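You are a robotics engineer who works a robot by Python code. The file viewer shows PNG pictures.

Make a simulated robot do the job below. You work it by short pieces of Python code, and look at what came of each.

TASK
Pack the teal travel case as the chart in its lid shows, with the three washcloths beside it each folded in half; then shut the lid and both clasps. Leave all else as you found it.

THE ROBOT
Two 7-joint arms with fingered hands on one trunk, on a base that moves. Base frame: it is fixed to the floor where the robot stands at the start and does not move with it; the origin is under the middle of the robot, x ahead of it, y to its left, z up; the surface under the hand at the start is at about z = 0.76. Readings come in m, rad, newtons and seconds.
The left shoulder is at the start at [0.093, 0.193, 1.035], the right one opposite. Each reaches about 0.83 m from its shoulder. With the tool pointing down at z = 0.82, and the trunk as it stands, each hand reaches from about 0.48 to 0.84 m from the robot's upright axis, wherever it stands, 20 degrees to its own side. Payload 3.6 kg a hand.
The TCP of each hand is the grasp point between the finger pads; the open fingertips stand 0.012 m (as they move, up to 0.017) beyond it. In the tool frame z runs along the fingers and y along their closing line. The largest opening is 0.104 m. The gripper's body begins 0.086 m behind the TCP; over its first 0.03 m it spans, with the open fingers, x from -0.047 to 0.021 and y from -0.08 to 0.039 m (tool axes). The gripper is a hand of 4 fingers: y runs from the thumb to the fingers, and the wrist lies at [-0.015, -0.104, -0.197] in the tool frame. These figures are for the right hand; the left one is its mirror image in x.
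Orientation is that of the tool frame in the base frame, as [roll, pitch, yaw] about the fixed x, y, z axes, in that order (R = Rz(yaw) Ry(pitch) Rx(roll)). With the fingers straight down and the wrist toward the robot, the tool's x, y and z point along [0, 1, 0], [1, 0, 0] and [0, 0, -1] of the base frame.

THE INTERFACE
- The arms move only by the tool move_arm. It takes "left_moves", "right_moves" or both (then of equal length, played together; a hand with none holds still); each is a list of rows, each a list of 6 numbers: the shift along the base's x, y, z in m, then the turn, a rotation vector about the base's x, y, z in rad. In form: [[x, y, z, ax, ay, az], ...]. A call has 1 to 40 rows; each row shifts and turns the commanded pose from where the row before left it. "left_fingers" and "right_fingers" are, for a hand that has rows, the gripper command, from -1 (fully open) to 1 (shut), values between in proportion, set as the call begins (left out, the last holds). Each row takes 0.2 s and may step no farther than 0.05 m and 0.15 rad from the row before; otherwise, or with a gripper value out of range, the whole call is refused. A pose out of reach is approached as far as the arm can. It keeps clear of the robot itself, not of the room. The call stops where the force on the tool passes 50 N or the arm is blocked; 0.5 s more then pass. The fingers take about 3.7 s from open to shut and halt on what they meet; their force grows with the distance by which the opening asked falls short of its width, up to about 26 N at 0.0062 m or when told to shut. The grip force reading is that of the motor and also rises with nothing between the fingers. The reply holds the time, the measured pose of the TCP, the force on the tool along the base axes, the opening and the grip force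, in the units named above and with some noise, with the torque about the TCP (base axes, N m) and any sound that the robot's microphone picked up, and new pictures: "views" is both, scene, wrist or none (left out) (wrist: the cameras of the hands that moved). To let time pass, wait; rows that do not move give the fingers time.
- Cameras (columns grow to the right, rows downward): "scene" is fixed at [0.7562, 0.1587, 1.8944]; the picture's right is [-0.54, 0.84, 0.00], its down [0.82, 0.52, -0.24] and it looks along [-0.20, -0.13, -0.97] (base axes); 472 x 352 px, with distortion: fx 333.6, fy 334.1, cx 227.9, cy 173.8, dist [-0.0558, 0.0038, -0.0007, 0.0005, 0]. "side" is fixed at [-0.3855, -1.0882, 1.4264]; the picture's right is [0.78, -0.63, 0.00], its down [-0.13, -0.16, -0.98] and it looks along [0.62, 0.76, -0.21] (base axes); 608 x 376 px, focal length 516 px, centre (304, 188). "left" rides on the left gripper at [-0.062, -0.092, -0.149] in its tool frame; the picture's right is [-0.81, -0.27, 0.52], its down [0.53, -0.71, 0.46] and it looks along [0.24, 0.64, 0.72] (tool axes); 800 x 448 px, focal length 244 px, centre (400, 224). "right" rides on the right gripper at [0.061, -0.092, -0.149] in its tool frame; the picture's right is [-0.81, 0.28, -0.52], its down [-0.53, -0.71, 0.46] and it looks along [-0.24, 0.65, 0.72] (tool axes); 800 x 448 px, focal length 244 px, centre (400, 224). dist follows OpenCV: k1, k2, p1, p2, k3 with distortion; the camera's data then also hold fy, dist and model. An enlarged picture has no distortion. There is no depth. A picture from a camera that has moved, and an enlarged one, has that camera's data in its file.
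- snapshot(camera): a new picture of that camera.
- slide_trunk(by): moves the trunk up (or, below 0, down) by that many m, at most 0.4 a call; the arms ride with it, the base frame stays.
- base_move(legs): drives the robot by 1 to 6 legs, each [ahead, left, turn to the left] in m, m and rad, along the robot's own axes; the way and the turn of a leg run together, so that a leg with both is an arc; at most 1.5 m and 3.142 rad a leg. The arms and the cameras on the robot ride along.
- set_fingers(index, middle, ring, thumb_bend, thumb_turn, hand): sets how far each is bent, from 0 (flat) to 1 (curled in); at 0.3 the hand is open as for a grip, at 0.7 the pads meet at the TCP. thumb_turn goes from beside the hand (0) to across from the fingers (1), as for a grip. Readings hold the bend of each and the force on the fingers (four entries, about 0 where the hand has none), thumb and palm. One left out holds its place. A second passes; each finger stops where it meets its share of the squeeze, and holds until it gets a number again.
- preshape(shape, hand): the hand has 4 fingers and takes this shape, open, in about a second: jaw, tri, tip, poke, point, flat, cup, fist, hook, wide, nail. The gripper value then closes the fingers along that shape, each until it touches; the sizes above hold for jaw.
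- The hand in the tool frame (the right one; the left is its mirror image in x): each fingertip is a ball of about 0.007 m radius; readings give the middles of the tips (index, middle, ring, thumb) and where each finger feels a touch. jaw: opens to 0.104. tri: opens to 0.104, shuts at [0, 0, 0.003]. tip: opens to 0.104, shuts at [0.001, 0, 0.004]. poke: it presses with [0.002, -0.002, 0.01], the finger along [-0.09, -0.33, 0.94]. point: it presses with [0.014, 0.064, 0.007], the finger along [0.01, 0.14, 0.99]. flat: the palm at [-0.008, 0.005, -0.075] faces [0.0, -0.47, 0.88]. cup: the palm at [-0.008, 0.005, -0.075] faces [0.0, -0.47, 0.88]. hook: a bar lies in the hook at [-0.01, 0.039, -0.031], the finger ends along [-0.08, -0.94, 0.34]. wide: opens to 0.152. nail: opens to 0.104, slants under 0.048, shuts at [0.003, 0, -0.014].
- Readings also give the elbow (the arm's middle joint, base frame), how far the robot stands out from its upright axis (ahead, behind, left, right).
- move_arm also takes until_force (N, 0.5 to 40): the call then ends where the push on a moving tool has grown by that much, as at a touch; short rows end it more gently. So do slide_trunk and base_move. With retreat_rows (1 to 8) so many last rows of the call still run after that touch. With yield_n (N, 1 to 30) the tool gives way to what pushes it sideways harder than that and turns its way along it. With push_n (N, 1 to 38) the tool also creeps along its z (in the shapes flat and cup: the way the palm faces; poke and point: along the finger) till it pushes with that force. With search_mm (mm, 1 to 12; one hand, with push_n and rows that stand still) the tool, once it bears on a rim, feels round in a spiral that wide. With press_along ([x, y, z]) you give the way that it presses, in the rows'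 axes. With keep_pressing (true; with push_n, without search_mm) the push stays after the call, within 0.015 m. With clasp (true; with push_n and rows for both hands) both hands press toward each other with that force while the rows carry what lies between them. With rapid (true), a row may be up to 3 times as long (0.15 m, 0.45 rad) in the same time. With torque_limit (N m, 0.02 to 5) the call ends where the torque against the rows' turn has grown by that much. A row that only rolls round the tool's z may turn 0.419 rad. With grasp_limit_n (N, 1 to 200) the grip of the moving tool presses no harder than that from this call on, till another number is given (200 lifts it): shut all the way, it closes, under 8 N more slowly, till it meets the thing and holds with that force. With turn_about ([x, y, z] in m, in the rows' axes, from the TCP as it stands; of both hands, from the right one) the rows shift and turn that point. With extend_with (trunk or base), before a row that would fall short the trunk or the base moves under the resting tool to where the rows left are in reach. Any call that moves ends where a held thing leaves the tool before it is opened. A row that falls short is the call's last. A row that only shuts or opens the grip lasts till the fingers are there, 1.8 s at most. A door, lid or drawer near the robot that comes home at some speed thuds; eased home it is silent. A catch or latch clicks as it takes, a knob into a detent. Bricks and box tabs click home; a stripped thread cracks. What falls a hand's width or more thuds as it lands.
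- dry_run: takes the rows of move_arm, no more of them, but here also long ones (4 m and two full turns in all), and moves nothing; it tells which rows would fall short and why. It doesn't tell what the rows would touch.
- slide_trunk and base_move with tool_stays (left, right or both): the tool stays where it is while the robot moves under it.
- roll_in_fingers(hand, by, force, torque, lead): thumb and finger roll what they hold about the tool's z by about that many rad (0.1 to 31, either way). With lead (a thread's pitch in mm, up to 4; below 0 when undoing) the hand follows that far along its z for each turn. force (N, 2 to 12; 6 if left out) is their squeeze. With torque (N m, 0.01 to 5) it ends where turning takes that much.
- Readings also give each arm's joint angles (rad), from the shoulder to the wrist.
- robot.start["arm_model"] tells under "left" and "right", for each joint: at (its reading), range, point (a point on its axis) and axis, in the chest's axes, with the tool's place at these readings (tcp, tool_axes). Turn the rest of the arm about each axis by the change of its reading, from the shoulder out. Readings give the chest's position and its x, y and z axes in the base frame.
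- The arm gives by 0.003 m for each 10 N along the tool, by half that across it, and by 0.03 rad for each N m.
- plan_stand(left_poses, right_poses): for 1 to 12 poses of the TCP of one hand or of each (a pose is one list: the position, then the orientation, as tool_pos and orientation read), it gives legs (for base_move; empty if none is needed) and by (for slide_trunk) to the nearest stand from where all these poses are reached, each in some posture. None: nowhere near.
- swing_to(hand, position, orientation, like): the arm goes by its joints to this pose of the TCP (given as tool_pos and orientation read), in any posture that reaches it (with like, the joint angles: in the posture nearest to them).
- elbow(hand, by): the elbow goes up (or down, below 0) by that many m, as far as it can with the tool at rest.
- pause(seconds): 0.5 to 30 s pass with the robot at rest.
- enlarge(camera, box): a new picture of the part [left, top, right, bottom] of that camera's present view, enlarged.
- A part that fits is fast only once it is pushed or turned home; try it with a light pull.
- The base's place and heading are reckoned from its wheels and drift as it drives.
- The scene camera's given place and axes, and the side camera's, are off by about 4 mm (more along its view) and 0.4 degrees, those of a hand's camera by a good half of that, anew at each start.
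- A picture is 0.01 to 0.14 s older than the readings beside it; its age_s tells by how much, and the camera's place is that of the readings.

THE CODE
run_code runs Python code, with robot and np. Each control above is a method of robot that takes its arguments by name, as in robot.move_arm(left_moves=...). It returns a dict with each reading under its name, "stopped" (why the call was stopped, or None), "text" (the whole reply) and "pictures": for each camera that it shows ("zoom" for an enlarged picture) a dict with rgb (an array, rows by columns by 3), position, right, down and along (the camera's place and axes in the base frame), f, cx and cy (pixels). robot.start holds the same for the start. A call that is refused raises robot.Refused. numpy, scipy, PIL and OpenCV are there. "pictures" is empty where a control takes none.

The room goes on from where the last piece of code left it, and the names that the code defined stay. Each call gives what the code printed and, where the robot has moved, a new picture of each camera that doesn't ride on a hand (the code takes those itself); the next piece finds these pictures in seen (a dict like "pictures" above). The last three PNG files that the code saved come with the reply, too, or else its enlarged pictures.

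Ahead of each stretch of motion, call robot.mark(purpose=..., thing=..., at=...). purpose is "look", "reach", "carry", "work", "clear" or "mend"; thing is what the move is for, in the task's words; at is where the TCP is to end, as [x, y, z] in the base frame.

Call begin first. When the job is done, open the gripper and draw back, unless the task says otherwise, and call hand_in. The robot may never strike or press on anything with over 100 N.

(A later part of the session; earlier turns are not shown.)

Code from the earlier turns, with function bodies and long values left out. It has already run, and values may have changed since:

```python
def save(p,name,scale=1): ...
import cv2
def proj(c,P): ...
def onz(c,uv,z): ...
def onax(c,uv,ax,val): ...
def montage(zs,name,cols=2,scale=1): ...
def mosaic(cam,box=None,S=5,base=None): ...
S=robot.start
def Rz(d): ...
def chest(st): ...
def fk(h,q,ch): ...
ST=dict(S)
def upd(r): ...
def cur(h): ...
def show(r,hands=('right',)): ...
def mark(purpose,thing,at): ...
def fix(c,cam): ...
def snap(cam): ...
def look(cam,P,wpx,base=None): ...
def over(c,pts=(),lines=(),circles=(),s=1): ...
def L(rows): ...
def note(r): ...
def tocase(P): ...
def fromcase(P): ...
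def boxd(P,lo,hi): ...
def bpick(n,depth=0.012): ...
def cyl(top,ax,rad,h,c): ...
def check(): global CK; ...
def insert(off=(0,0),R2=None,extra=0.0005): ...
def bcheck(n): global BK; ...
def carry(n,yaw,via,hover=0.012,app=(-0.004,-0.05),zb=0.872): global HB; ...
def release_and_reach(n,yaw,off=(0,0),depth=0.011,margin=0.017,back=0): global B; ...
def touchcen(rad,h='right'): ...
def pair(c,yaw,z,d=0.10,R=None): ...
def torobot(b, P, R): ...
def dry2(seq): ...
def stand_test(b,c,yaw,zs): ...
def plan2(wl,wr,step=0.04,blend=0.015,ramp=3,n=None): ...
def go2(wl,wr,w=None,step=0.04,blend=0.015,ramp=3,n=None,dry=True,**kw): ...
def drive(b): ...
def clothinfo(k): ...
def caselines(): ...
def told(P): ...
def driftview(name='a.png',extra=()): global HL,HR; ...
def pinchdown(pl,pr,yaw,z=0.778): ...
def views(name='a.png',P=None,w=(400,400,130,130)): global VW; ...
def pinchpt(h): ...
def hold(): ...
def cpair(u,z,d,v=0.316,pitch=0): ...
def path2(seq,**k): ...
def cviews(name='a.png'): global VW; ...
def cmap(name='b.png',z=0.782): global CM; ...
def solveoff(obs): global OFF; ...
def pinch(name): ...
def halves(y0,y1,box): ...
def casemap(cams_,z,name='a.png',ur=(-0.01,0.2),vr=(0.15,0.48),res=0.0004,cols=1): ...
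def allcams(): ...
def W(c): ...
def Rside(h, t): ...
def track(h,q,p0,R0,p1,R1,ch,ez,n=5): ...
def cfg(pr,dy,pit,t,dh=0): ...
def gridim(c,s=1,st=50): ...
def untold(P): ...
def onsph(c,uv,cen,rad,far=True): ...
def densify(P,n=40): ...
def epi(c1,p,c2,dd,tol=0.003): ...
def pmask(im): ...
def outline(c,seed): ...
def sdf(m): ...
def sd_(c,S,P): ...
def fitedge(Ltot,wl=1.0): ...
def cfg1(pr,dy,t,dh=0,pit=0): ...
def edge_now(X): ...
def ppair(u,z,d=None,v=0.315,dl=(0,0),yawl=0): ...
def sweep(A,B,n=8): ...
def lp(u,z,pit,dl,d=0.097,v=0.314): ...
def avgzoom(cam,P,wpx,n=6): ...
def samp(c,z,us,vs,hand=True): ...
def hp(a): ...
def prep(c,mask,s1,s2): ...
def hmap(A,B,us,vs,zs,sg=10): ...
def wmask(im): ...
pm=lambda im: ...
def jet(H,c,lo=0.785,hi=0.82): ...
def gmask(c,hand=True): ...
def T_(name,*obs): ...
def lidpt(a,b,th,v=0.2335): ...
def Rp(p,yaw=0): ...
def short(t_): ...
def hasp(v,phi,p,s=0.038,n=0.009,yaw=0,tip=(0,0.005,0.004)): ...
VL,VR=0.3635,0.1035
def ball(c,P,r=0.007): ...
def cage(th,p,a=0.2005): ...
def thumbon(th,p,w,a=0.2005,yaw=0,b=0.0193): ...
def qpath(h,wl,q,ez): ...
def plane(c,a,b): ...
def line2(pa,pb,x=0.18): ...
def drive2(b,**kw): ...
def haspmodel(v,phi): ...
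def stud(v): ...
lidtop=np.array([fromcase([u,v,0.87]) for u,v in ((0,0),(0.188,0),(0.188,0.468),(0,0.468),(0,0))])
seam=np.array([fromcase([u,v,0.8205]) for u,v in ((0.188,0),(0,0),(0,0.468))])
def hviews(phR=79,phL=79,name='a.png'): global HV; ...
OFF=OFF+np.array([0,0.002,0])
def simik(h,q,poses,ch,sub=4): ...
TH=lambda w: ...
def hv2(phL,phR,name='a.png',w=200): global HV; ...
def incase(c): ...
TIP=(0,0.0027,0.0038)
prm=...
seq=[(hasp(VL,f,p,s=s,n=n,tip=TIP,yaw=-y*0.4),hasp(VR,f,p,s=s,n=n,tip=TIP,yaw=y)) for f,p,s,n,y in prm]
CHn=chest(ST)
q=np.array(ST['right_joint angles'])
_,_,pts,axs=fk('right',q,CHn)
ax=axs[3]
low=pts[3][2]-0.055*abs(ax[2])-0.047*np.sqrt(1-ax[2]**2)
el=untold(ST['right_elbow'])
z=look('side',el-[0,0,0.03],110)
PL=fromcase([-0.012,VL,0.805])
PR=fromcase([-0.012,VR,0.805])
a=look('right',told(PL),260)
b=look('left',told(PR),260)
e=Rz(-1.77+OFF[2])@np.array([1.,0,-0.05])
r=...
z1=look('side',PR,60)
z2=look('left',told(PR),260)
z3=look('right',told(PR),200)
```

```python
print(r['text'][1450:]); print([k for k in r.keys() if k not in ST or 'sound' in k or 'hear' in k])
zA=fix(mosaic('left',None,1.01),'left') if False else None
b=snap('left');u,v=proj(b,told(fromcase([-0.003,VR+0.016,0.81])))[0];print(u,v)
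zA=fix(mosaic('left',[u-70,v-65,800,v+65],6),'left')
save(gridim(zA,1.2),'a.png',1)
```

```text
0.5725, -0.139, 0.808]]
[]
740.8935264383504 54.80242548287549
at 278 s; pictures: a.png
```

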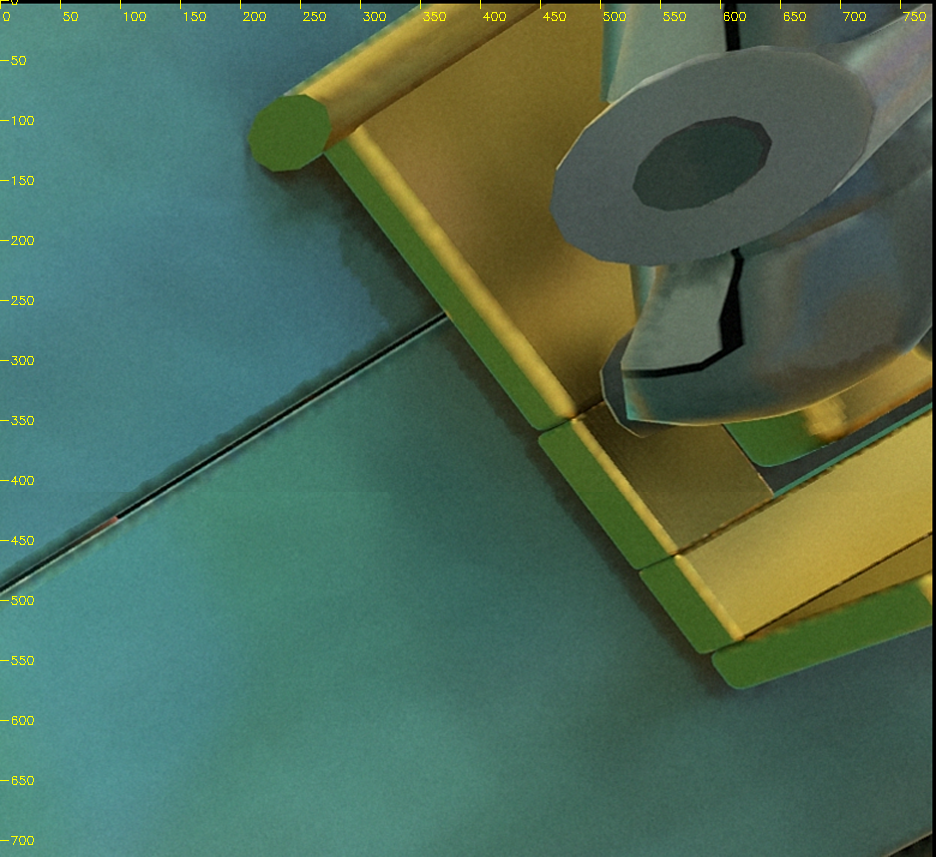

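```python
k=incase(dict(zA,cam='left'))
for nm,p_ in (('barrel end',(289,132)),('inner top',(324,153)),('inner mid',(537,430)),('inner low',(699,652)),('outer top',(358,128)),('outer low',(743,637)),('lip inner',(735,688))):
    print(nm,np.round(onax(k,np.array(p_)/1.2,1,VR+(0.017 if nm=='barrel end' else 0.015)),4))
for p_ in ((0,591),(440,318)): print('seam',np.round(onax(k,np.array(p_)/1.2,0,0.0),4))
print(S)
print(r['text'])
```

```text
array([-0.0558,  0.0038, -0.0007,  0.0005,  0.    ]), 'model': 'radial', 'age_s': 0.038, 'rgb': array([[[88, 65, 55],
        [89, 66, 55],
        [86, 64, 51],
        ...,
        [52, 36, 28],
        [53, 36, 28],
        [58, 37, 30]],

       [[87, 64, 53],
        [90, 67, 56],
        [87, 65, 53],
        ...,
        [56, 38, 31],
        [57, 40, 32],
        [58, 40, 32]],

       [[84, 63, 52],
        [86, 64, 53],
        [85, 63, 52],
        ...,
        [60, 43, 34],
        [60, 42, 33],
        [60, 42, 34]],

       ...,

       [[81, 72, 55],
        [78, 70, 52],
        [77, 69, 51],
        ...,
        [43, 49, 37],
        [43, 49, 38],
        [47, 53, 42]],

       [[84, 77, 58],
        [78, 71, 53],
        [79, 72, 54],
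        ...,
        [33, 38, 27],
        [42, 48, 38],
        [48, 54, 44]],

       [[81, 72, 55],
        [77, 70, 52],
        [76, 67, 50],
        ...,
        [25, 29, 19],
        [25, 29, 21],
        [28, 33, 25]]], shape=(352, 472, 3), dtype=uint8)}, 'right': {'position': array([ 0.352 , -0.135 ,  1.4011]), 'right': array([ 0.2747, -0.8104,  0.5176]), 'down': array([-0.7142, -0.5323, -0.4544]), 'along': array([ 0.6437, -0.2449, -0.725 ]), 'f': 244.4, 'cx': 400.0, 'cy': 224.0, 'age_s': 0.054, 'rgb': array([[[ 80,  95,  71],
        [ 84,  99,  75],
        [ 80,  97,  71],
        ...,
        [106, 101,  83],
        [105, 100,  84],
        [104, 100,  81]],

       [[ 89, 105,  79],
        [ 85, 101,  77],
        [ 82,  98,  73],
        ...,
        [107, 103,  85],
        [109, 105,  86],
        [108, 102,  85]],

       [[ 84, 100,  76],
        [ 83,  98,  74],
        [ 81,  97,  72],
        ...,
        [110, 105,  89],
        [110, 104,  87],
        [108, 102,  85]],

       ...,

       [[ 98,  97,  85],
        [ 82,  82,  69],
        [ 78,  76,  65],
        ...,
        [211, 207, 186],
        [213, 209, 188],
        [206, 203, 179]],

       [[ 90,  87,  76],
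        [ 76,  74,  63],
        [ 76,  74,  63],
        ...,
        [209, 204, 183],
        [212, 207, 186],
        [207, 204, 180]],

       [[ 90,  88,  78],
        [ 80,  76,  65],
        [ 77,  74,  64],
        ...,
        [201, 198, 178],
        [205, 200, 181],
        [205, 199, 178]]], shape=(448, 800, 3), dtype=uint8)}, 'left': {'position': array([0.4011, 0.2219, 1.399 ]), 'right': array([-0.2756, -0.8087, -0.5197]), 'down': array([-0.7124,  0.5348, -0.4545]), 'along': array([ 0.6454,  0.245 , -0.7234]), 'f': 244.4, 'cx': 400.0, 'cy': 224.0, 'age_s': 0.036, 'rgb': array([[[140, 176, 141],
        [149, 185, 150],
        [151, 191, 153],
        ...,
        [ 96, 114,  94],
        [ 95, 114,  92],
        [ 91, 111,  91]],

       [[143, 179, 144],
        [141, 178, 144],
        [146, 184, 149],
        ...,
        [ 94, 113,  93],
        [ 91, 112,  90],
        [ 84, 106,  85]],

       [[150, 186, 150],
        [143, 182, 149],
        [142, 180, 147],
        ...,
        [ 81, 102,  81],
        [ 78, 102,  77],
        [ 79, 103,  79]],

       ...,

       [[189, 201, 190],
        [196, 208, 197],
        [192, 206, 195],
        ...,
        [ 56,  55,  49],
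        [ 54,  52,  48],
        [ 47,  45,  41]],

       [[194, 204, 195],
        [200, 210, 197],
        [189, 202, 188],
        ...,
        [ 54,  53,  46],
        [ 58,  56,  51],
        [ 52,  52,  46]],

       [[195, 203, 192],
        [192, 202, 190],
        [184, 198, 185],
        ...,
        [ 57,  56,  50],
        [ 59,  59,  53],
        [ 57,  59,  51]]], shape=(448, 800, 3), dtype=uint8)}, 'side': {'position': array([-0.3855, -1.0882,  1.4264]), 'right': array([ 0.7751, -0.6318,  0.    ]), 'down': array([-0.1337, -0.164 , -0.9774]), 'along': array([ 0.6175,  0.7576, -0.2116]), 'f': 516.5, 'cx': 304.0, 'cy': 188.0, 'age_s': 0.041, 'rgb': array([[[182, 186, 156],
        [192, 196, 168],
        [192, 195, 167],
        ...,
        [ 92, 105,  86],
        [ 91, 102,  84],
        [ 93, 103,  84]],

       [[193, 197, 167],
        [192, 195, 167],
        [194, 197, 168],
        ...,
        [ 93, 105,  87],
        [ 93, 105,  85],
        [ 92, 103,  84]],

       [[194, 198, 170],
        [193, 196, 168],
        [193, 196, 167],
        ...,
        [ 92, 104,  86],
        [ 94, 106,  86],
        [ 92, 103,  84]],

       ...,

       [[183, 183, 165],
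        [156, 158, 138],
        [143, 144, 124],
        ...,
        [153,  99,  97],
        [153, 107, 102],
        [ 95,  59,  55]],

       [[131, 134, 115],
        [134, 137, 117],
        [137, 139, 118],
        ...,
        [166, 113, 111],
        [126,  83,  80],
        [103,  72,  69]],

       [[138, 141, 123],
        [136, 138, 120],
        [136, 139, 117],
        ...,
        [158, 105, 104],
        [115,  74,  74],
        [ 27,   2,   2]]], shape=(376, 608, 3), dtype=uint8)}}, 'arm_model': {'left': {'at': [0.20682, 2.35742, 1.22417, 1.26327, 1.89595, -1.69402, 0.43598], 'range': [[-1.15192, 2.96706], [-0.40143, 2.56563], [-2.56563, 2.56563], [0.03491, 2.51327], [-2.86234, 2.86234], [-2.00713, 2.00713], [-3.00197, 3.00197]], 'point': [[0.02, 0.1246, 0.0], [0.02, 0.1926, 0.0], [0.0064, 0.2587, 0.0648], [-0.0197, 0.3936, 0.2372], [-0.0123, 0.3803, 0.3326], [0.0157, 0.2979, 0.5081], [0.0684, 0.2979, 0.4921]], 'axis': [[0.0, -1.0, 0.0], [0.9787, 0.0, 0.2054], [0.1454, -0.7063, -0.6928], [0.9697, 0.2405, -0.0417], [-0.1429, 0.4208, -0.8958], [-0.1222, -0.9057, -0.406], [-0.9572, -0.0007, 0.2896]], 'slides': [False, False, False, False, False, False, False], 'tcp': [0.2164, 0.2831, 0.4104], 'tool_axes': [[-0.0001, 1.0, 0.002], [0.8073, -0.0011, 0.5901], [0.5902, 0.0017, -0.8073]]}, 'right': {'at': [0.21084, 2.40402, 1.39068, 1.47899, -1.21545, 1.76976, -2.39896], 'range': [[-1.15192, 2.96706], [-0.40143, 2.56563], [-2.56563, 2.56563], [0.03491, 2.51327], [-2.86234, 2.86234], [-2.00713, 2.00713], [-3.00197, 3.00197]], 'point': [[0.02, -0.1246, 0.0], [0.02, -0.1926, 0.0], [0.0055, -0.2556, 0.0677], [-0.0273, -0.3812, 0.2458], [-0.0298, -0.3415, 0.3339], [-0.0254, -0.2116, 0.4804], [0.0272, -0.2117, 0.4643]], 'axis': [[0.0, -1.0, 0.0], [-0.9779, 0.0, -0.2092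], [-0.1549, -0.6725, 0.7237], [-0.9873, 0.1326, -0.088], [0.0224, 0.6634, 0.748], [-0.1957, 0.7366, -0.6474], [0.9566, -0.0019, -0.2913]], 'slides': [False, False, False, False, False, False, False], 'tcp': [0.1752, -0.197, 0.3824], 'tool_axes': [[0.0018, 1.0, -0.0006], [0.8083, -0.0011, 0.5887], [0.5887, -0.0015, -0.8083]]}}}
clock: 277.7
left_tool_pos: [0.5608, 0.3253, 0.8059]
left_orientation: [2.232, 0.003, 1.537]
left_ft_force: [0.2, -1.1, 0.1]
left_ft_torque: [0.04, -0.01, 0.16]
left_gripper_width: 0.0
left_gripper_force: 3.4
left_shape: tri
left_bend: [0.71, 0.71, 0.99, 0.71, 1.0]
left_finger forces: [0.0, 0.1, 0.0, 0.0, 0.1, 0.1]
left_fingertips: [[-0.0093, 0.0024, 0.0038], [0.0081, 0.0024, 0.004], [0.0249, -0.0058, -0.0605], [-0.0002, -0.0056, 0.0026]]
left_joint angles: [-0.188, 0.593, 0.677, 2.18, -0.089, -0.12, 0.949]
left_elbow: [0.053, 0.364, 0.848]
right_tool_pos: [0.5589, 0.0654, 0.8051]
right_orientation: [2.227, -0.002, 1.537]
right_ft_force: [-6.9, -0.2, 1.1]
right_ft_torque: [-0.03, -0.13, -0.06]
right_gripper_width: 0.0
right_gripper_force: 2.8
right_shape: tri
right_bend: [0.71, 0.72, 0.99, 0.71, 1.0]
right_finger forces: [0.0, 6.4, 0.1, 0.0, 0.0, 0.0]
right_fingertips: [[0.0087, 0.0023, 0.0036], [-0.0093, 0.0009, 0.0025], [-0.0247, -0.0054, -0.0612], [0.0, -0.0055, 0.002]]
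right_touch: [-, [-0.0085, 0.0195, 0.0003], -, -]
right_joint angles: [1.939, -0.22, -2.019, 1.723, -0.223, -1.833, 1.92]
right_elbow: [0.378, -0.21, 0.945]
right joints allow a turn about the tool's z of: [0.873, -2.094]
trunk travel left (down, up): [-0.263, 0.273]
robot x, y, heading: [0.0332, -0.0221, -0.236]
stands out: [0.51, 0.29, 0.51, 0.26]
chest position: [0.1079, -0.0431, 1.0464]
chest axes: [[0.7853, -0.1903, -0.5891], [0.2356, 0.9719, 0.0002], [0.5725, -0.139, 0.808]]
at 278 s; pictures: none, as the robot has not moved
```

```python
for nm,p_ in (('barrel end',(289,132)),('inner top',(324,153)),('inner mid',(537,430)),('inner low',(699,652)),('outer top',(358,128)),('outer low',(743,637)),('lip inner',(735,688))):
    print(nm,np.round(onax(k,np.array(p_)/1.2,1,VR+(0.017 if nm=='barrel end' else 0.015)),4))
for p_ in ((0,591),(440,318)): print('seam',np.round(onax(k,np.array(p_)/1.2,0,0.0),4))
print([x for x in ST if 'sound' in x or 'mic' in x or 'heard' in x],list(S.keys()))
print('up in camera',np.round(k['position'],3))
```

```text
barrel end [-0.0029  0.1205  0.8381]
inner top [-0.0018  0.1185  0.8351]
inner mid [-0.0019  0.1185  0.8063]
inner low [-0.0015  0.1185  0.784 ]
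outer top [-0.0046  0.1185  0.8352]
outer low [-0.0044  0.1185  0.7839]
lip inner [-0.002   0.1185  0.7801]
seam [0.     0.1515 0.8182]
seam [0.     0.1173 0.8183]
[] ['stopped', 'text', 'clock', 'left_tool_pos', 'left_orientation', 'left_ft_force', 'left_ft_torque', 'left_gripper_width', 'left_gripper_force', 'left_shape', 'left_bend', 'left_finger forces', 'left_fingertips', 'left_joint angles', 'left_elbow', 'right_tool_pos', 'right_orientation', 'right_ft_force', 'right_ft_torque', 'right_gripper_width', 'right_gripper_force', 'right_shape', 'right_bend', 'right_finger forces', 'right_fingertips', 'right_joint angles', 'right_elbow', 'trunk travel left (down, up)', 'robot x, y, heading', 'stands out', 'chest position', 'chest axes', 'pictures', 'arm_model']
up in camera [-0.198  0.302  0.824]
at 278 s; pictures: none, as the robot has not moved
```

```python
r=upd(robot.move_arm(right_moves=L([list(e*0.0009)+[0,0,0]]*3),until_force=5));show(r,('right',));note(r);print(ST['right_elbow'])
zB=fix(mosaic('left',[u-70,v-65,800,v+65],6),'left')
montage([zA,zB],'a.png')
```

```text
t 278.7 stopped None
right [0.5599 0.0659 0.8059] rot [  0.2 -52.4  -2. ] F [-11.0, -1.1, 1.9] T [-0.04, -0.18, -0.09] w 0.0 g 3.1 ff [0.0, 9.3, 0.1, 0.1, 0.0, 0.1] q [1.869, -0.19, -1.96, 1.717, -0.309, -1.805, 1.836]
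  > right_touch: [-, [-0.0085, 0.0194, -0.0012], -, -]
  > right joints allow a turn about the tool's z of: [0.873, -2.094]
[0.372, -0.217, 0.926]
at 279 s; pictures: scene, side, a.png
```

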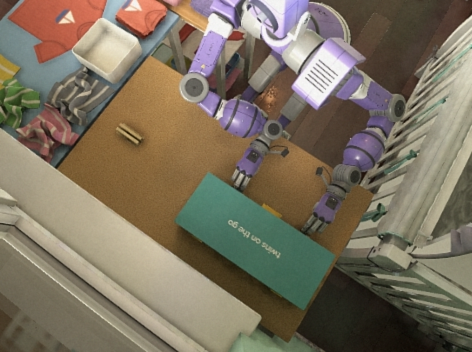

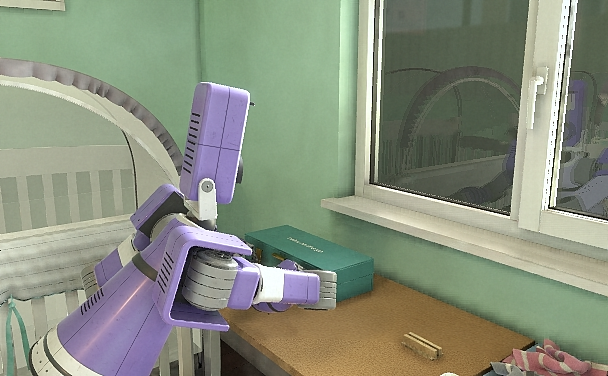

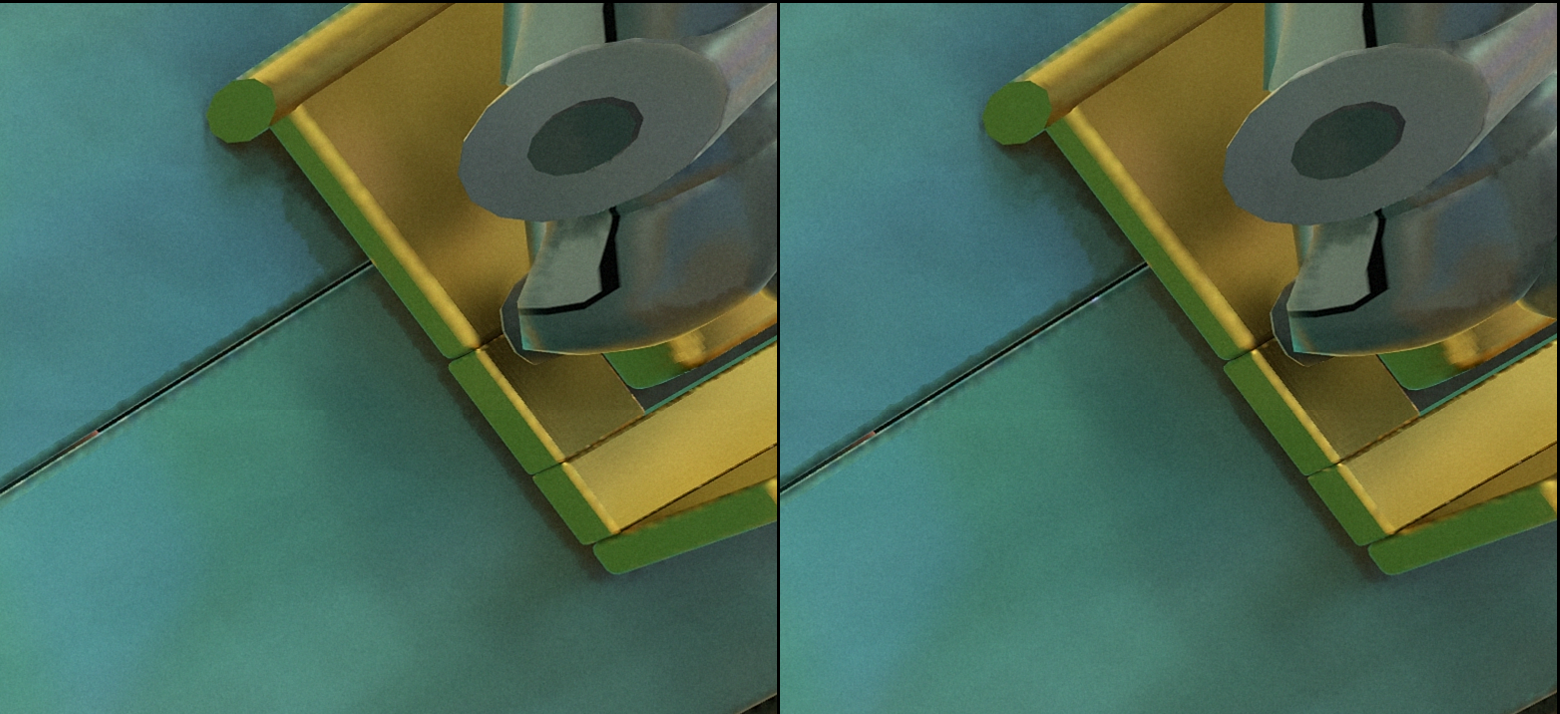

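```python
mark('work','left clasp',cur('left')[0]+e*0.008)
eb=Rz(-1.77+OFF[2])@np.array([-0.0035,0,0.002])
r=upd(robot.move_arm(left_moves=L([list(e*s_)+[0,0,0] for s_ in (0.002,0.0025,0.0025,0.002,0.0015,0.001)]),right_moves=L([list(eb)+[0,0,0]]*6),until_force=9));show(r,('left','right'));note(r);print(ST['left_elbow'],ST['right_elbow'])
def hclose(name='a.png'):
    global HC
    HC=[]
    for cam,v_ in (('right',VL-0.012),('left',VR+0.012)):
        b=snap(cam);u,v=proj(b,told(fromcase([-0.003,v_,0.81])))[0];u=np.clip(u,75,725);v=np.clip(v,70,378)
        HC.append(dict(fix(mosaic(cam,[u-75,v-70,u+75,v+70],5),cam),cam=cam))
    montage([gridim(z) for z in HC],name)
hclose()
```

```text
t 280.6 stopped None
left [0.5701 0.3243 0.8057] rot [ -0.4 -52.1  -1.6] F [-6.9, -1.0, 1.0] T [0.01, -0.07, 0.15] w 0.0 g 3.3 ff [6.8, 2.7, 0.0, 0.0, 0.0, 0.0] q [-0.154, 0.611, 0.654, 2.159, -0.093, -0.131, 0.948]
right [0.543  0.0654 0.8163] rot [  0.1 -52.3  -1.9] F [-0.2, -0.1, -0.3] T [0.0, -0.05, 0.02] w 0.0 g 2.4 ff [0.0, 0.0, 0.1, 0.0, 0.1, 0.0] q [1.728, -0.14, -1.841, 1.789, -0.469, -1.805, 1.653]
  > left_touch: [[-0.0044, 0.0006, 0.008], [0.0077, 0.02, -0.0004], -, -]
  > left joints allow a turn about the tool's z of: [4.538, -1.396]
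  > right joints allow a turn about the tool's z of: [0.873, -2.094]
[0.063, 0.365, 0.845] [0.356, -0.228, 0.89]
at 281 s; pictures: scene, side, a.png
```

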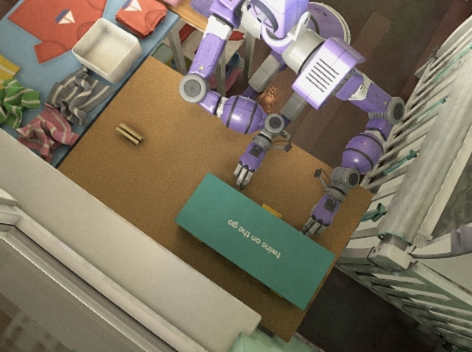

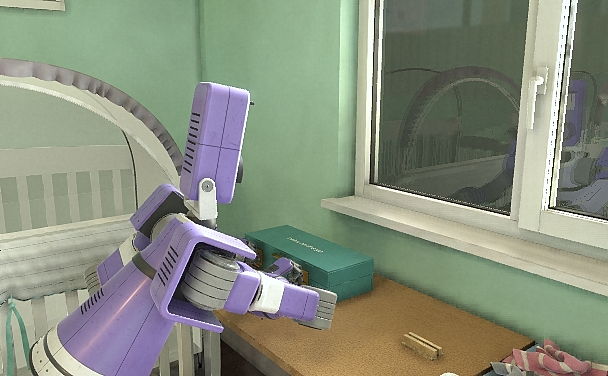

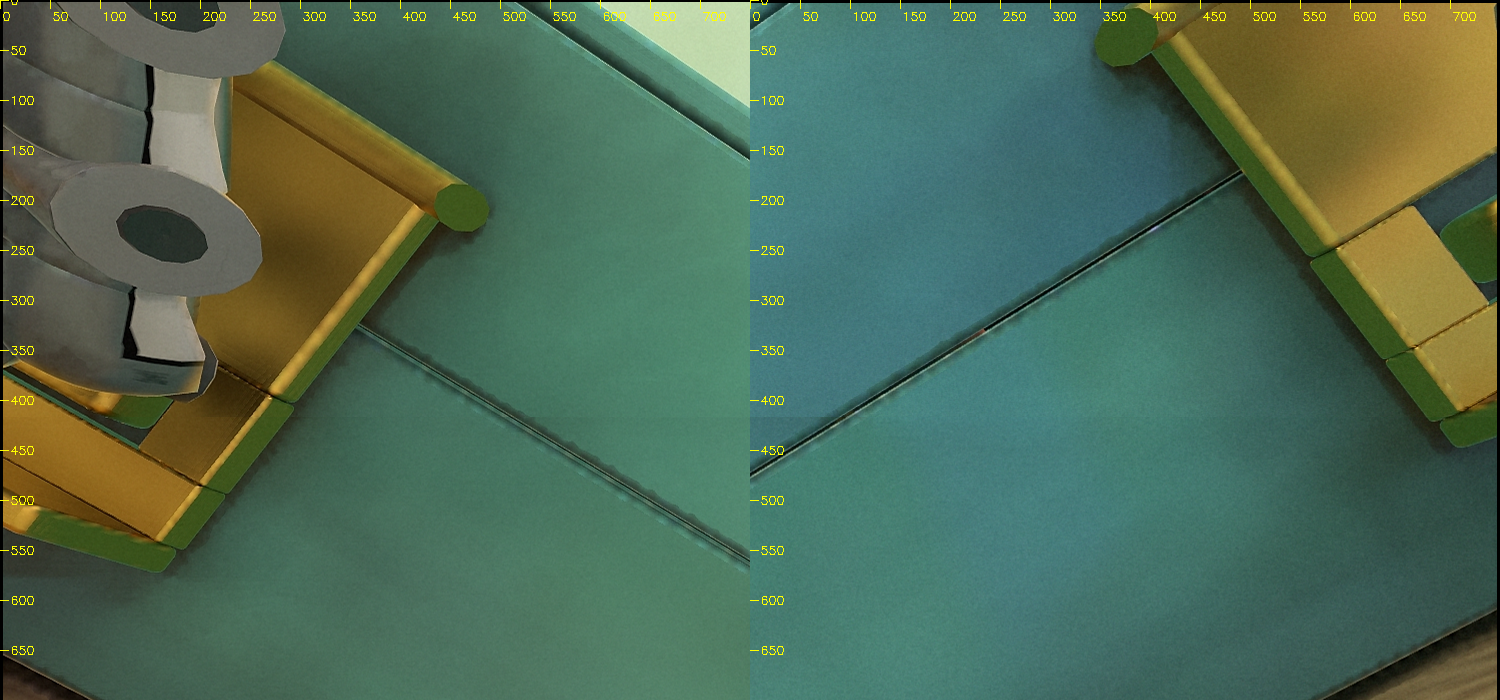

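```python
for nm,c_,vv,ptsx in (('left hasp',HC[0],VL-0.015,[(437,219),(294,403),(184,549)]),('right hasp',HC[1],VR+0.015,[(401,53),(561,257),(683,421)])):
    k=incase(c_);Pp=np.array([onax(k,p_,1,vv) for p_ in ptsx]);print(nm,np.round(Pp,4).tolist(),'angle',np.degrees(np.arctan2(Pp[0,0]-Pp[-1,0],Pp[0,2]-Pp[-1,2])).round(2))
```

```text
left hasp [[-0.0012, 0.3485, 0.8346], [-0.0011, 0.3485, 0.8057], [-0.0007, 0.3485, 0.7835]] angle -0.6
right hasp [[-0.002, 0.1185, 0.835], [-0.0022, 0.1185, 0.8061], [-0.0019, 0.1185, 0.7837]] angle -0.06
at 281 s; pictures: none, as the robot has not moved
```

```python
(pl5,Rl5),(pr5,Rr5)=cur('left'),cur('right');Rc=Rz(-1.77+OFF[2])
FL=(told(fromcase([-0.055,0.365,0.975])),Rp(34,-6));FR=(told(fromcase([-0.045,-0.01,0.975])),Rp(30,0))
wl=[(pl5+Rc@np.array([-0.028,0,0.016]),Rp(50)),(pl5+Rc@np.array([-0.042,0,0.08]),Rp(43,-2)),FL]
wr=[(pr5+Rc@np.array([-0.012,-0.03,0.05]),Rp(45)),FR]
a,b=plan2(wl,wr,0.04,0.02,2,15)
print(robot.dry_run(left_moves=L(a),right_moves=L(b))['text'][:60])
CHn=chest(ST)
for h,ps in (('left',wl),('right',wr)):
    for q,pts in simik(h,ST[h+'_joint angles'],ps,CHn): print(h,np.round(q,2),np.round(pts[3],3))
```

```text
every row is in reach
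left fingertips at the last pose, as n
left [-0.31  0.61  0.76  2.27 -0.05 -0.17  0.98] [0.036 0.374 0.874]
left [-0.71  0.78  1.16  2.4   0.23 -0.29  1.08] [0.037 0.419 0.977]
left [-1.49  0.77  1.95  2.35  0.75 -0.12  1.12] [0.059 0.41  1.152]
right [ 1.8  -0.05 -1.67  2.02 -0.28 -1.88  1.51] [ 0.366 -0.257  0.913]
right [ 1.94  0.11 -1.16  2.22  0.28 -1.98  1.23] [ 0.373 -0.314  0.967]
at 281 s; pictures: scene, side
```

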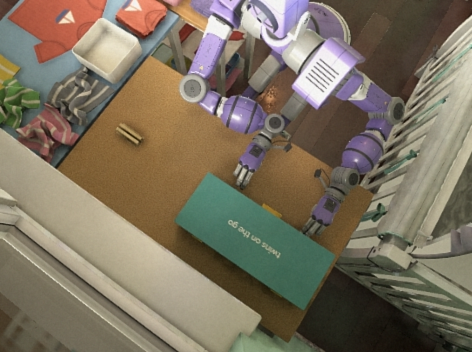

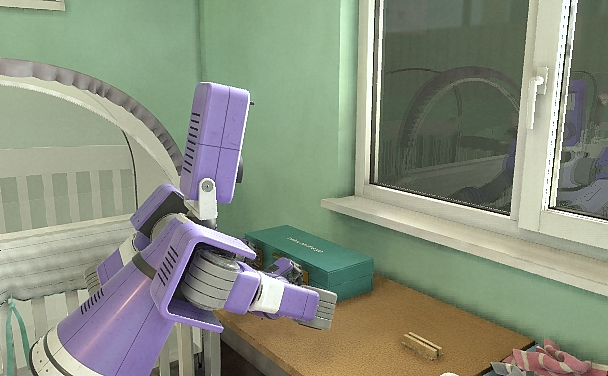

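```python
FR=(told(fromcase([-0.04,-0.01,0.975])),Rp(32,18));wr=[(pr5+Rc@np.array([-0.012,-0.03,0.05]),Rp(45,9)),FR]
for q,pts in simik('right',ST['right_joint angles'],wr,CHn): print(np.round(q,2),np.round(pts[3],3))
a,b=plan2(wl,wr,0.04,0.02,2,15)
t=robot.dry_run(left_moves=L(a),right_moves=L(b))['text'];print(t[:60])
if 'short' not in t:
    mark('clear','both clasps',FL[0])
    r=upd(robot.move_arm(left_moves=L(a),right_moves=L(b),left_fingers=-1,right_fingers=-1));show(r,('left','right'));note(r);print(ST['left_elbow'],ST['right_elbow'])
PL=fromcase([-0.005,VL,0.812]);PR=fromcase([-0.005,VR,0.812])
montage([look('left',told(PL),160),look('right',told(PR),160),look('side',fromcase([0.05,0.2,0.82]),150),over(look('scene',fromcase([0.05,0.23,0.83]),240),lines=[lidtop])],'a.png')
```

```text
[ 1.85  0.06 -1.69  2.11 -0.24 -1.7   1.53] [ 0.366 -0.291  0.925]
[ 2.08  0.39 -1.27  2.29  0.49 -1.49  1.25] [ 0.346 -0.395  1.008]
every row is in reach
left fingertips at the last pose, as n
t 284.1 stopped None
left [0.5314 0.3273 0.9742] rot [ -0.1 -33.9  -7.6] F [0.0, -0.8, -0.2] T [0.06, -0.04, 0.1] w 0.1032 g 0.1 ff [0.0, 0.1, 0.0, 0.1, 0.0, 0.0] q [-1.147, 0.852, 1.834, 2.346, 1.253, -0.358, 0.52]
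right [ 0.5327 -0.0482  0.9744] rot [ -0.2 -32.   16.1] F [-0.6, 0.0, -0.1] T [0.0, -0.06, -0.03] w 0.0976 g 0.1 ff [0.0, 0.0, 0.1, 0.0, 0.1, 0.0] q [1.948, 0.34, -1.147, 2.292, 0.443, -1.562, 1.122]
  > left joints allow a turn about the tool's z of: [0.0, -0.524]
  > right joints allow a turn about the tool's z of: [0.524, -4.189]
[0.055, 0.429, 1.08] [0.348, -0.38, 0.97]
at 289 s; pictures: scene, side, a.png
```

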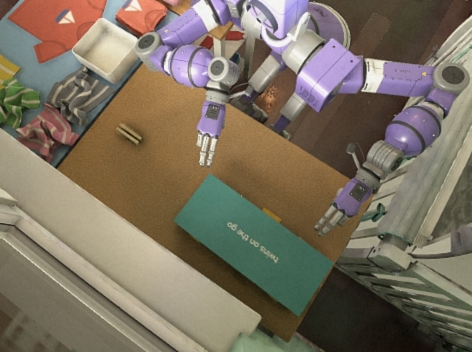

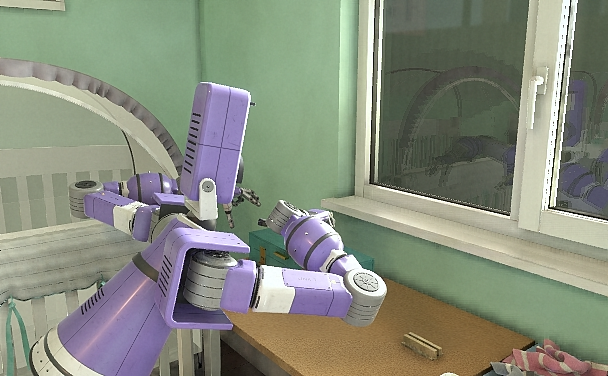

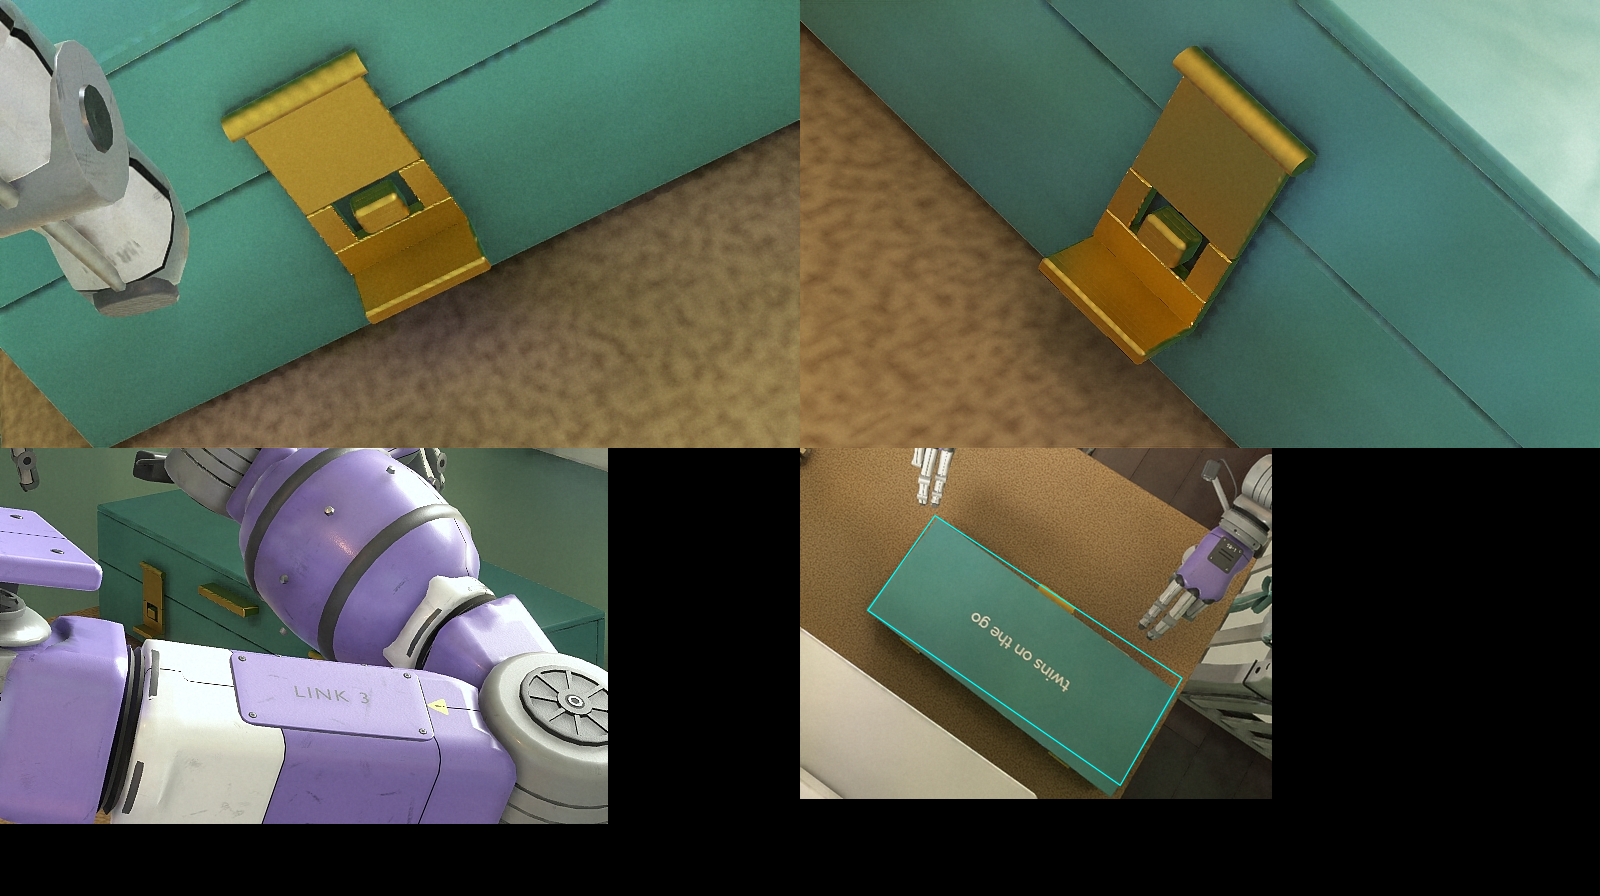

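```python
sc=snap('scene');u,v=proj(sc,fromcase([0.1,0.234,0.87]))[0]
F1=fix(mosaic('scene',[u-95,v-80,u+95,v+80],4),'scene')
F1o=dict(F1);F1o['rgb']=over(F1,lines=[lidtop]);save(gridim(F1o),'a.png',1)
s0=robot.start['pictures']['scene']['rgb'];s1=robot.snapshot(camera='scene')['pictures']['scene']['rgb']
d0=robot.start['pictures']['side']['rgb'];d1=robot.snapshot(camera='side')['pictures']['side']['rgb']
montage([s0,s1,d0,d1],'b.png',scale=1.3)
```

```text
at 295 s; pictures: a.png, b.png
```

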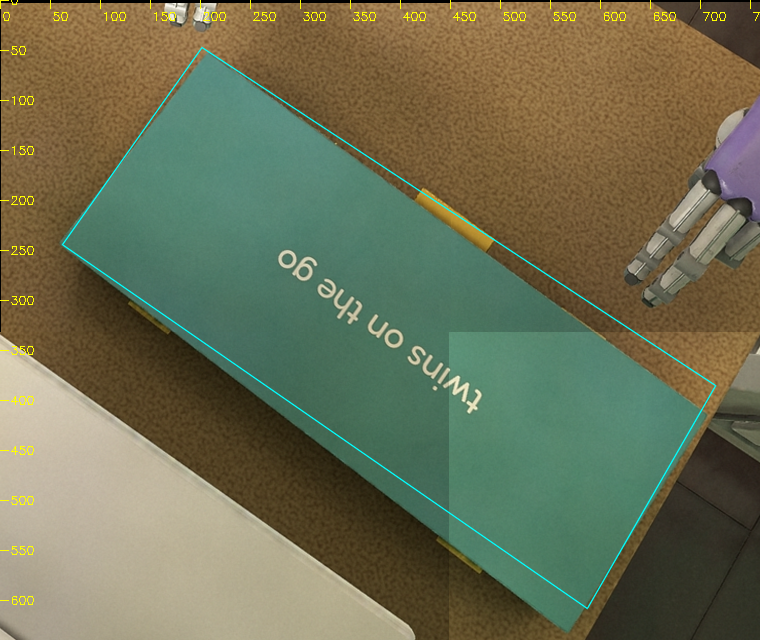

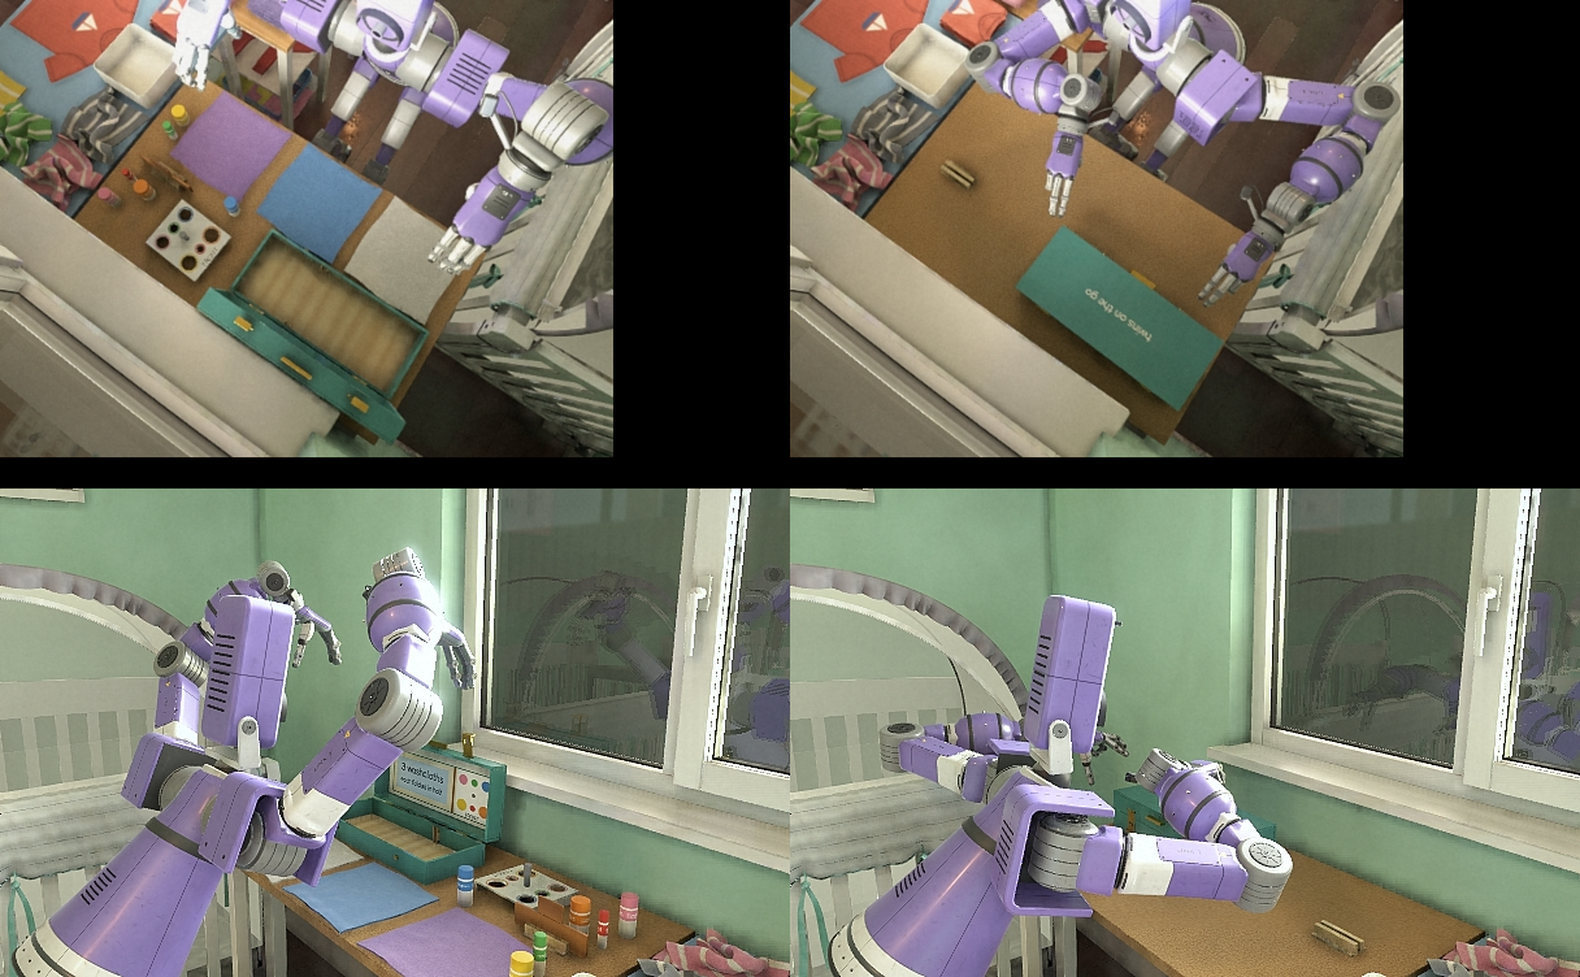

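```python
box=[u-95,v-80,u+95,v+80]
def corners(F):
    f=cv2.GaussianBlur(F['rgb'].astype(np.float32),(0,0),1);m=((f[...,1]>f[...,0]*1.15)&(f[...,1]>60)).astype(np.uint8)
    m=cv2.morphologyEx(m,cv2.MORPH_OPEN,np.ones((5,5)));cs,_=cv2.findContours(m,cv2.RETR_EXTERNAL,cv2.CHAIN_APPROX_NONE);c_=max(cs,key=cv2.contourArea)[:,0,:]+0.5
    Pw=np.array([tocase(onz(F,p_,0.87))[0][:2] for p_ in c_[::3]]);rc=cv2.minAreaRect((Pw*1000).astype(np.float32));return np.round(rc[0],1),np.round(rc[1],1),round(rc[2],2)
print(corners(F1))
r=upd(robot.pause(seconds=3));print(r['clock'],r['left_gripper_width'],r['right_gripper_width'],r['left_ft_force'],r['right_ft_force']);note(r)
F2=fix(mosaic('scene',box,4),'scene');print(corners(F2))
r=robot.snapshot(camera='left');print(r.get('clock'))
montage([look('left',told(PL+[0.016,0,0]),160),look('right',told(PR+[0.004,0,0]),160),snap('left'),snap('right')],'a.png')
```

```text
(array([105.8, 235.6]), array([468.6, 190.2]), 87.34)
300.2 0.1032 0.0976 [0.0, -0.8, 0.1] [-0.1, 0.1, -0.1]
  > left_mean force: [0.11, -0.66, 0.01]
  > right_mean force: [-0.11, 0.06, -0.02]
(array([105.7, 235.6]), array([468.6, 190.2]), 87.31)
None
at 307 s; pictures: scene, side, a.png
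```

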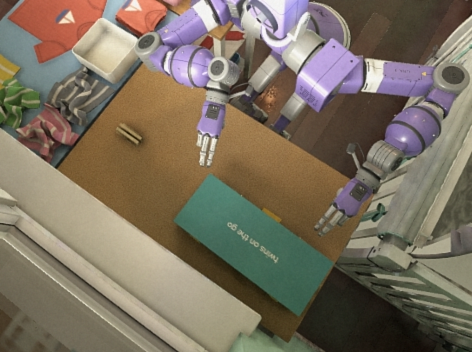

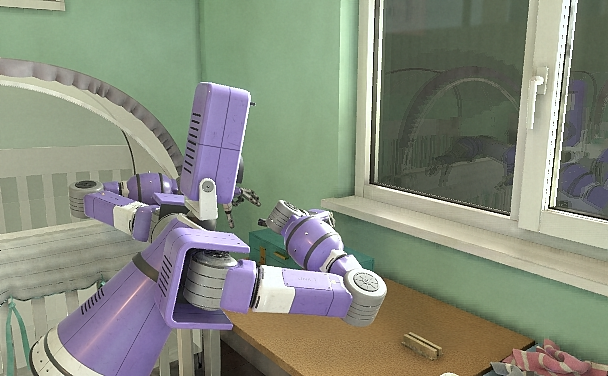

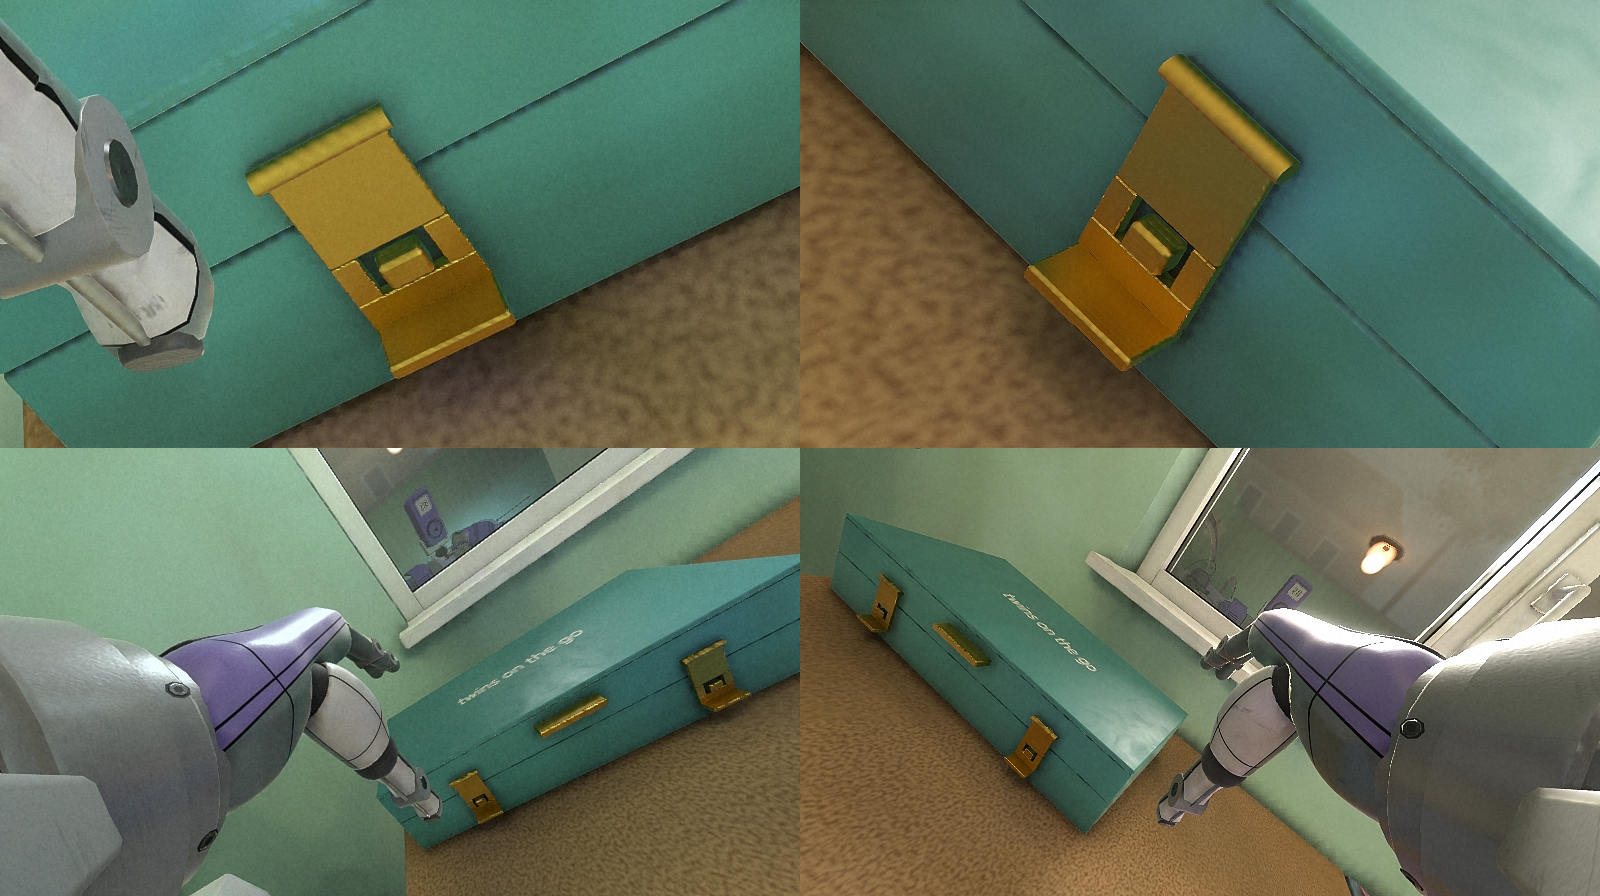

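```python
import time
for i in range(2):
    r=upd(robot.pause(seconds=4));print(r['clock'],r['left_joint angles'],r['right_joint angles'],r['left_bend'],r['right_bend'],r['right_gripper_width'],r['right_gripper_force'],r['chest position'],r['robot x, y, heading']);note(r)
F3=fix(mosaic('scene',box,4),'scene');print(corners(F3))
r=upd(robot.pause(seconds=0.5));print(r['clock'])
```

```text
313.4 [-1.147, 0.85, 1.833, 2.346, 1.251, -0.358, 0.524] [1.948, 0.339, -1.145, 2.292, 0.443, -1.564, 1.122] [0.32, 0.3, 0.95, 0.3, 0.97] [0.3, 0.3, 0.95, 0.34, 0.97] 0.0976 0.0 [0.1085, -0.043, 1.0467] [0.0333, -0.0221, -0.236]
  > left_mean force: [0.08, -0.76, -0.02]
  > right_mean force: [-0.09, 0.02, -0.05]
317.8 [-1.147, 0.85, 1.833, 2.346, 1.251, -0.358, 0.524] [1.948, 0.339, -1.145, 2.292, 0.443, -1.564, 1.122] [0.32, 0.3, 0.95, 0.3, 0.97] [0.3, 0.3, 0.95, 0.34, 0.97] 0.0976 0.1 [0.1085, -0.043, 1.0467] [0.0333, -0.0221, -0.236]
  > left_mean force: [0.12, -0.82, -0.05]
  > right_mean force: [-0.11, 0.0, -0.06]
(array([105.7, 235.6]), array([468.7, 190.2]), 87.31)
321.6
at 322 s; pictures: scene, side, 1706_zoom.png, 1707_zoom.png, 1708_zoom.png
```

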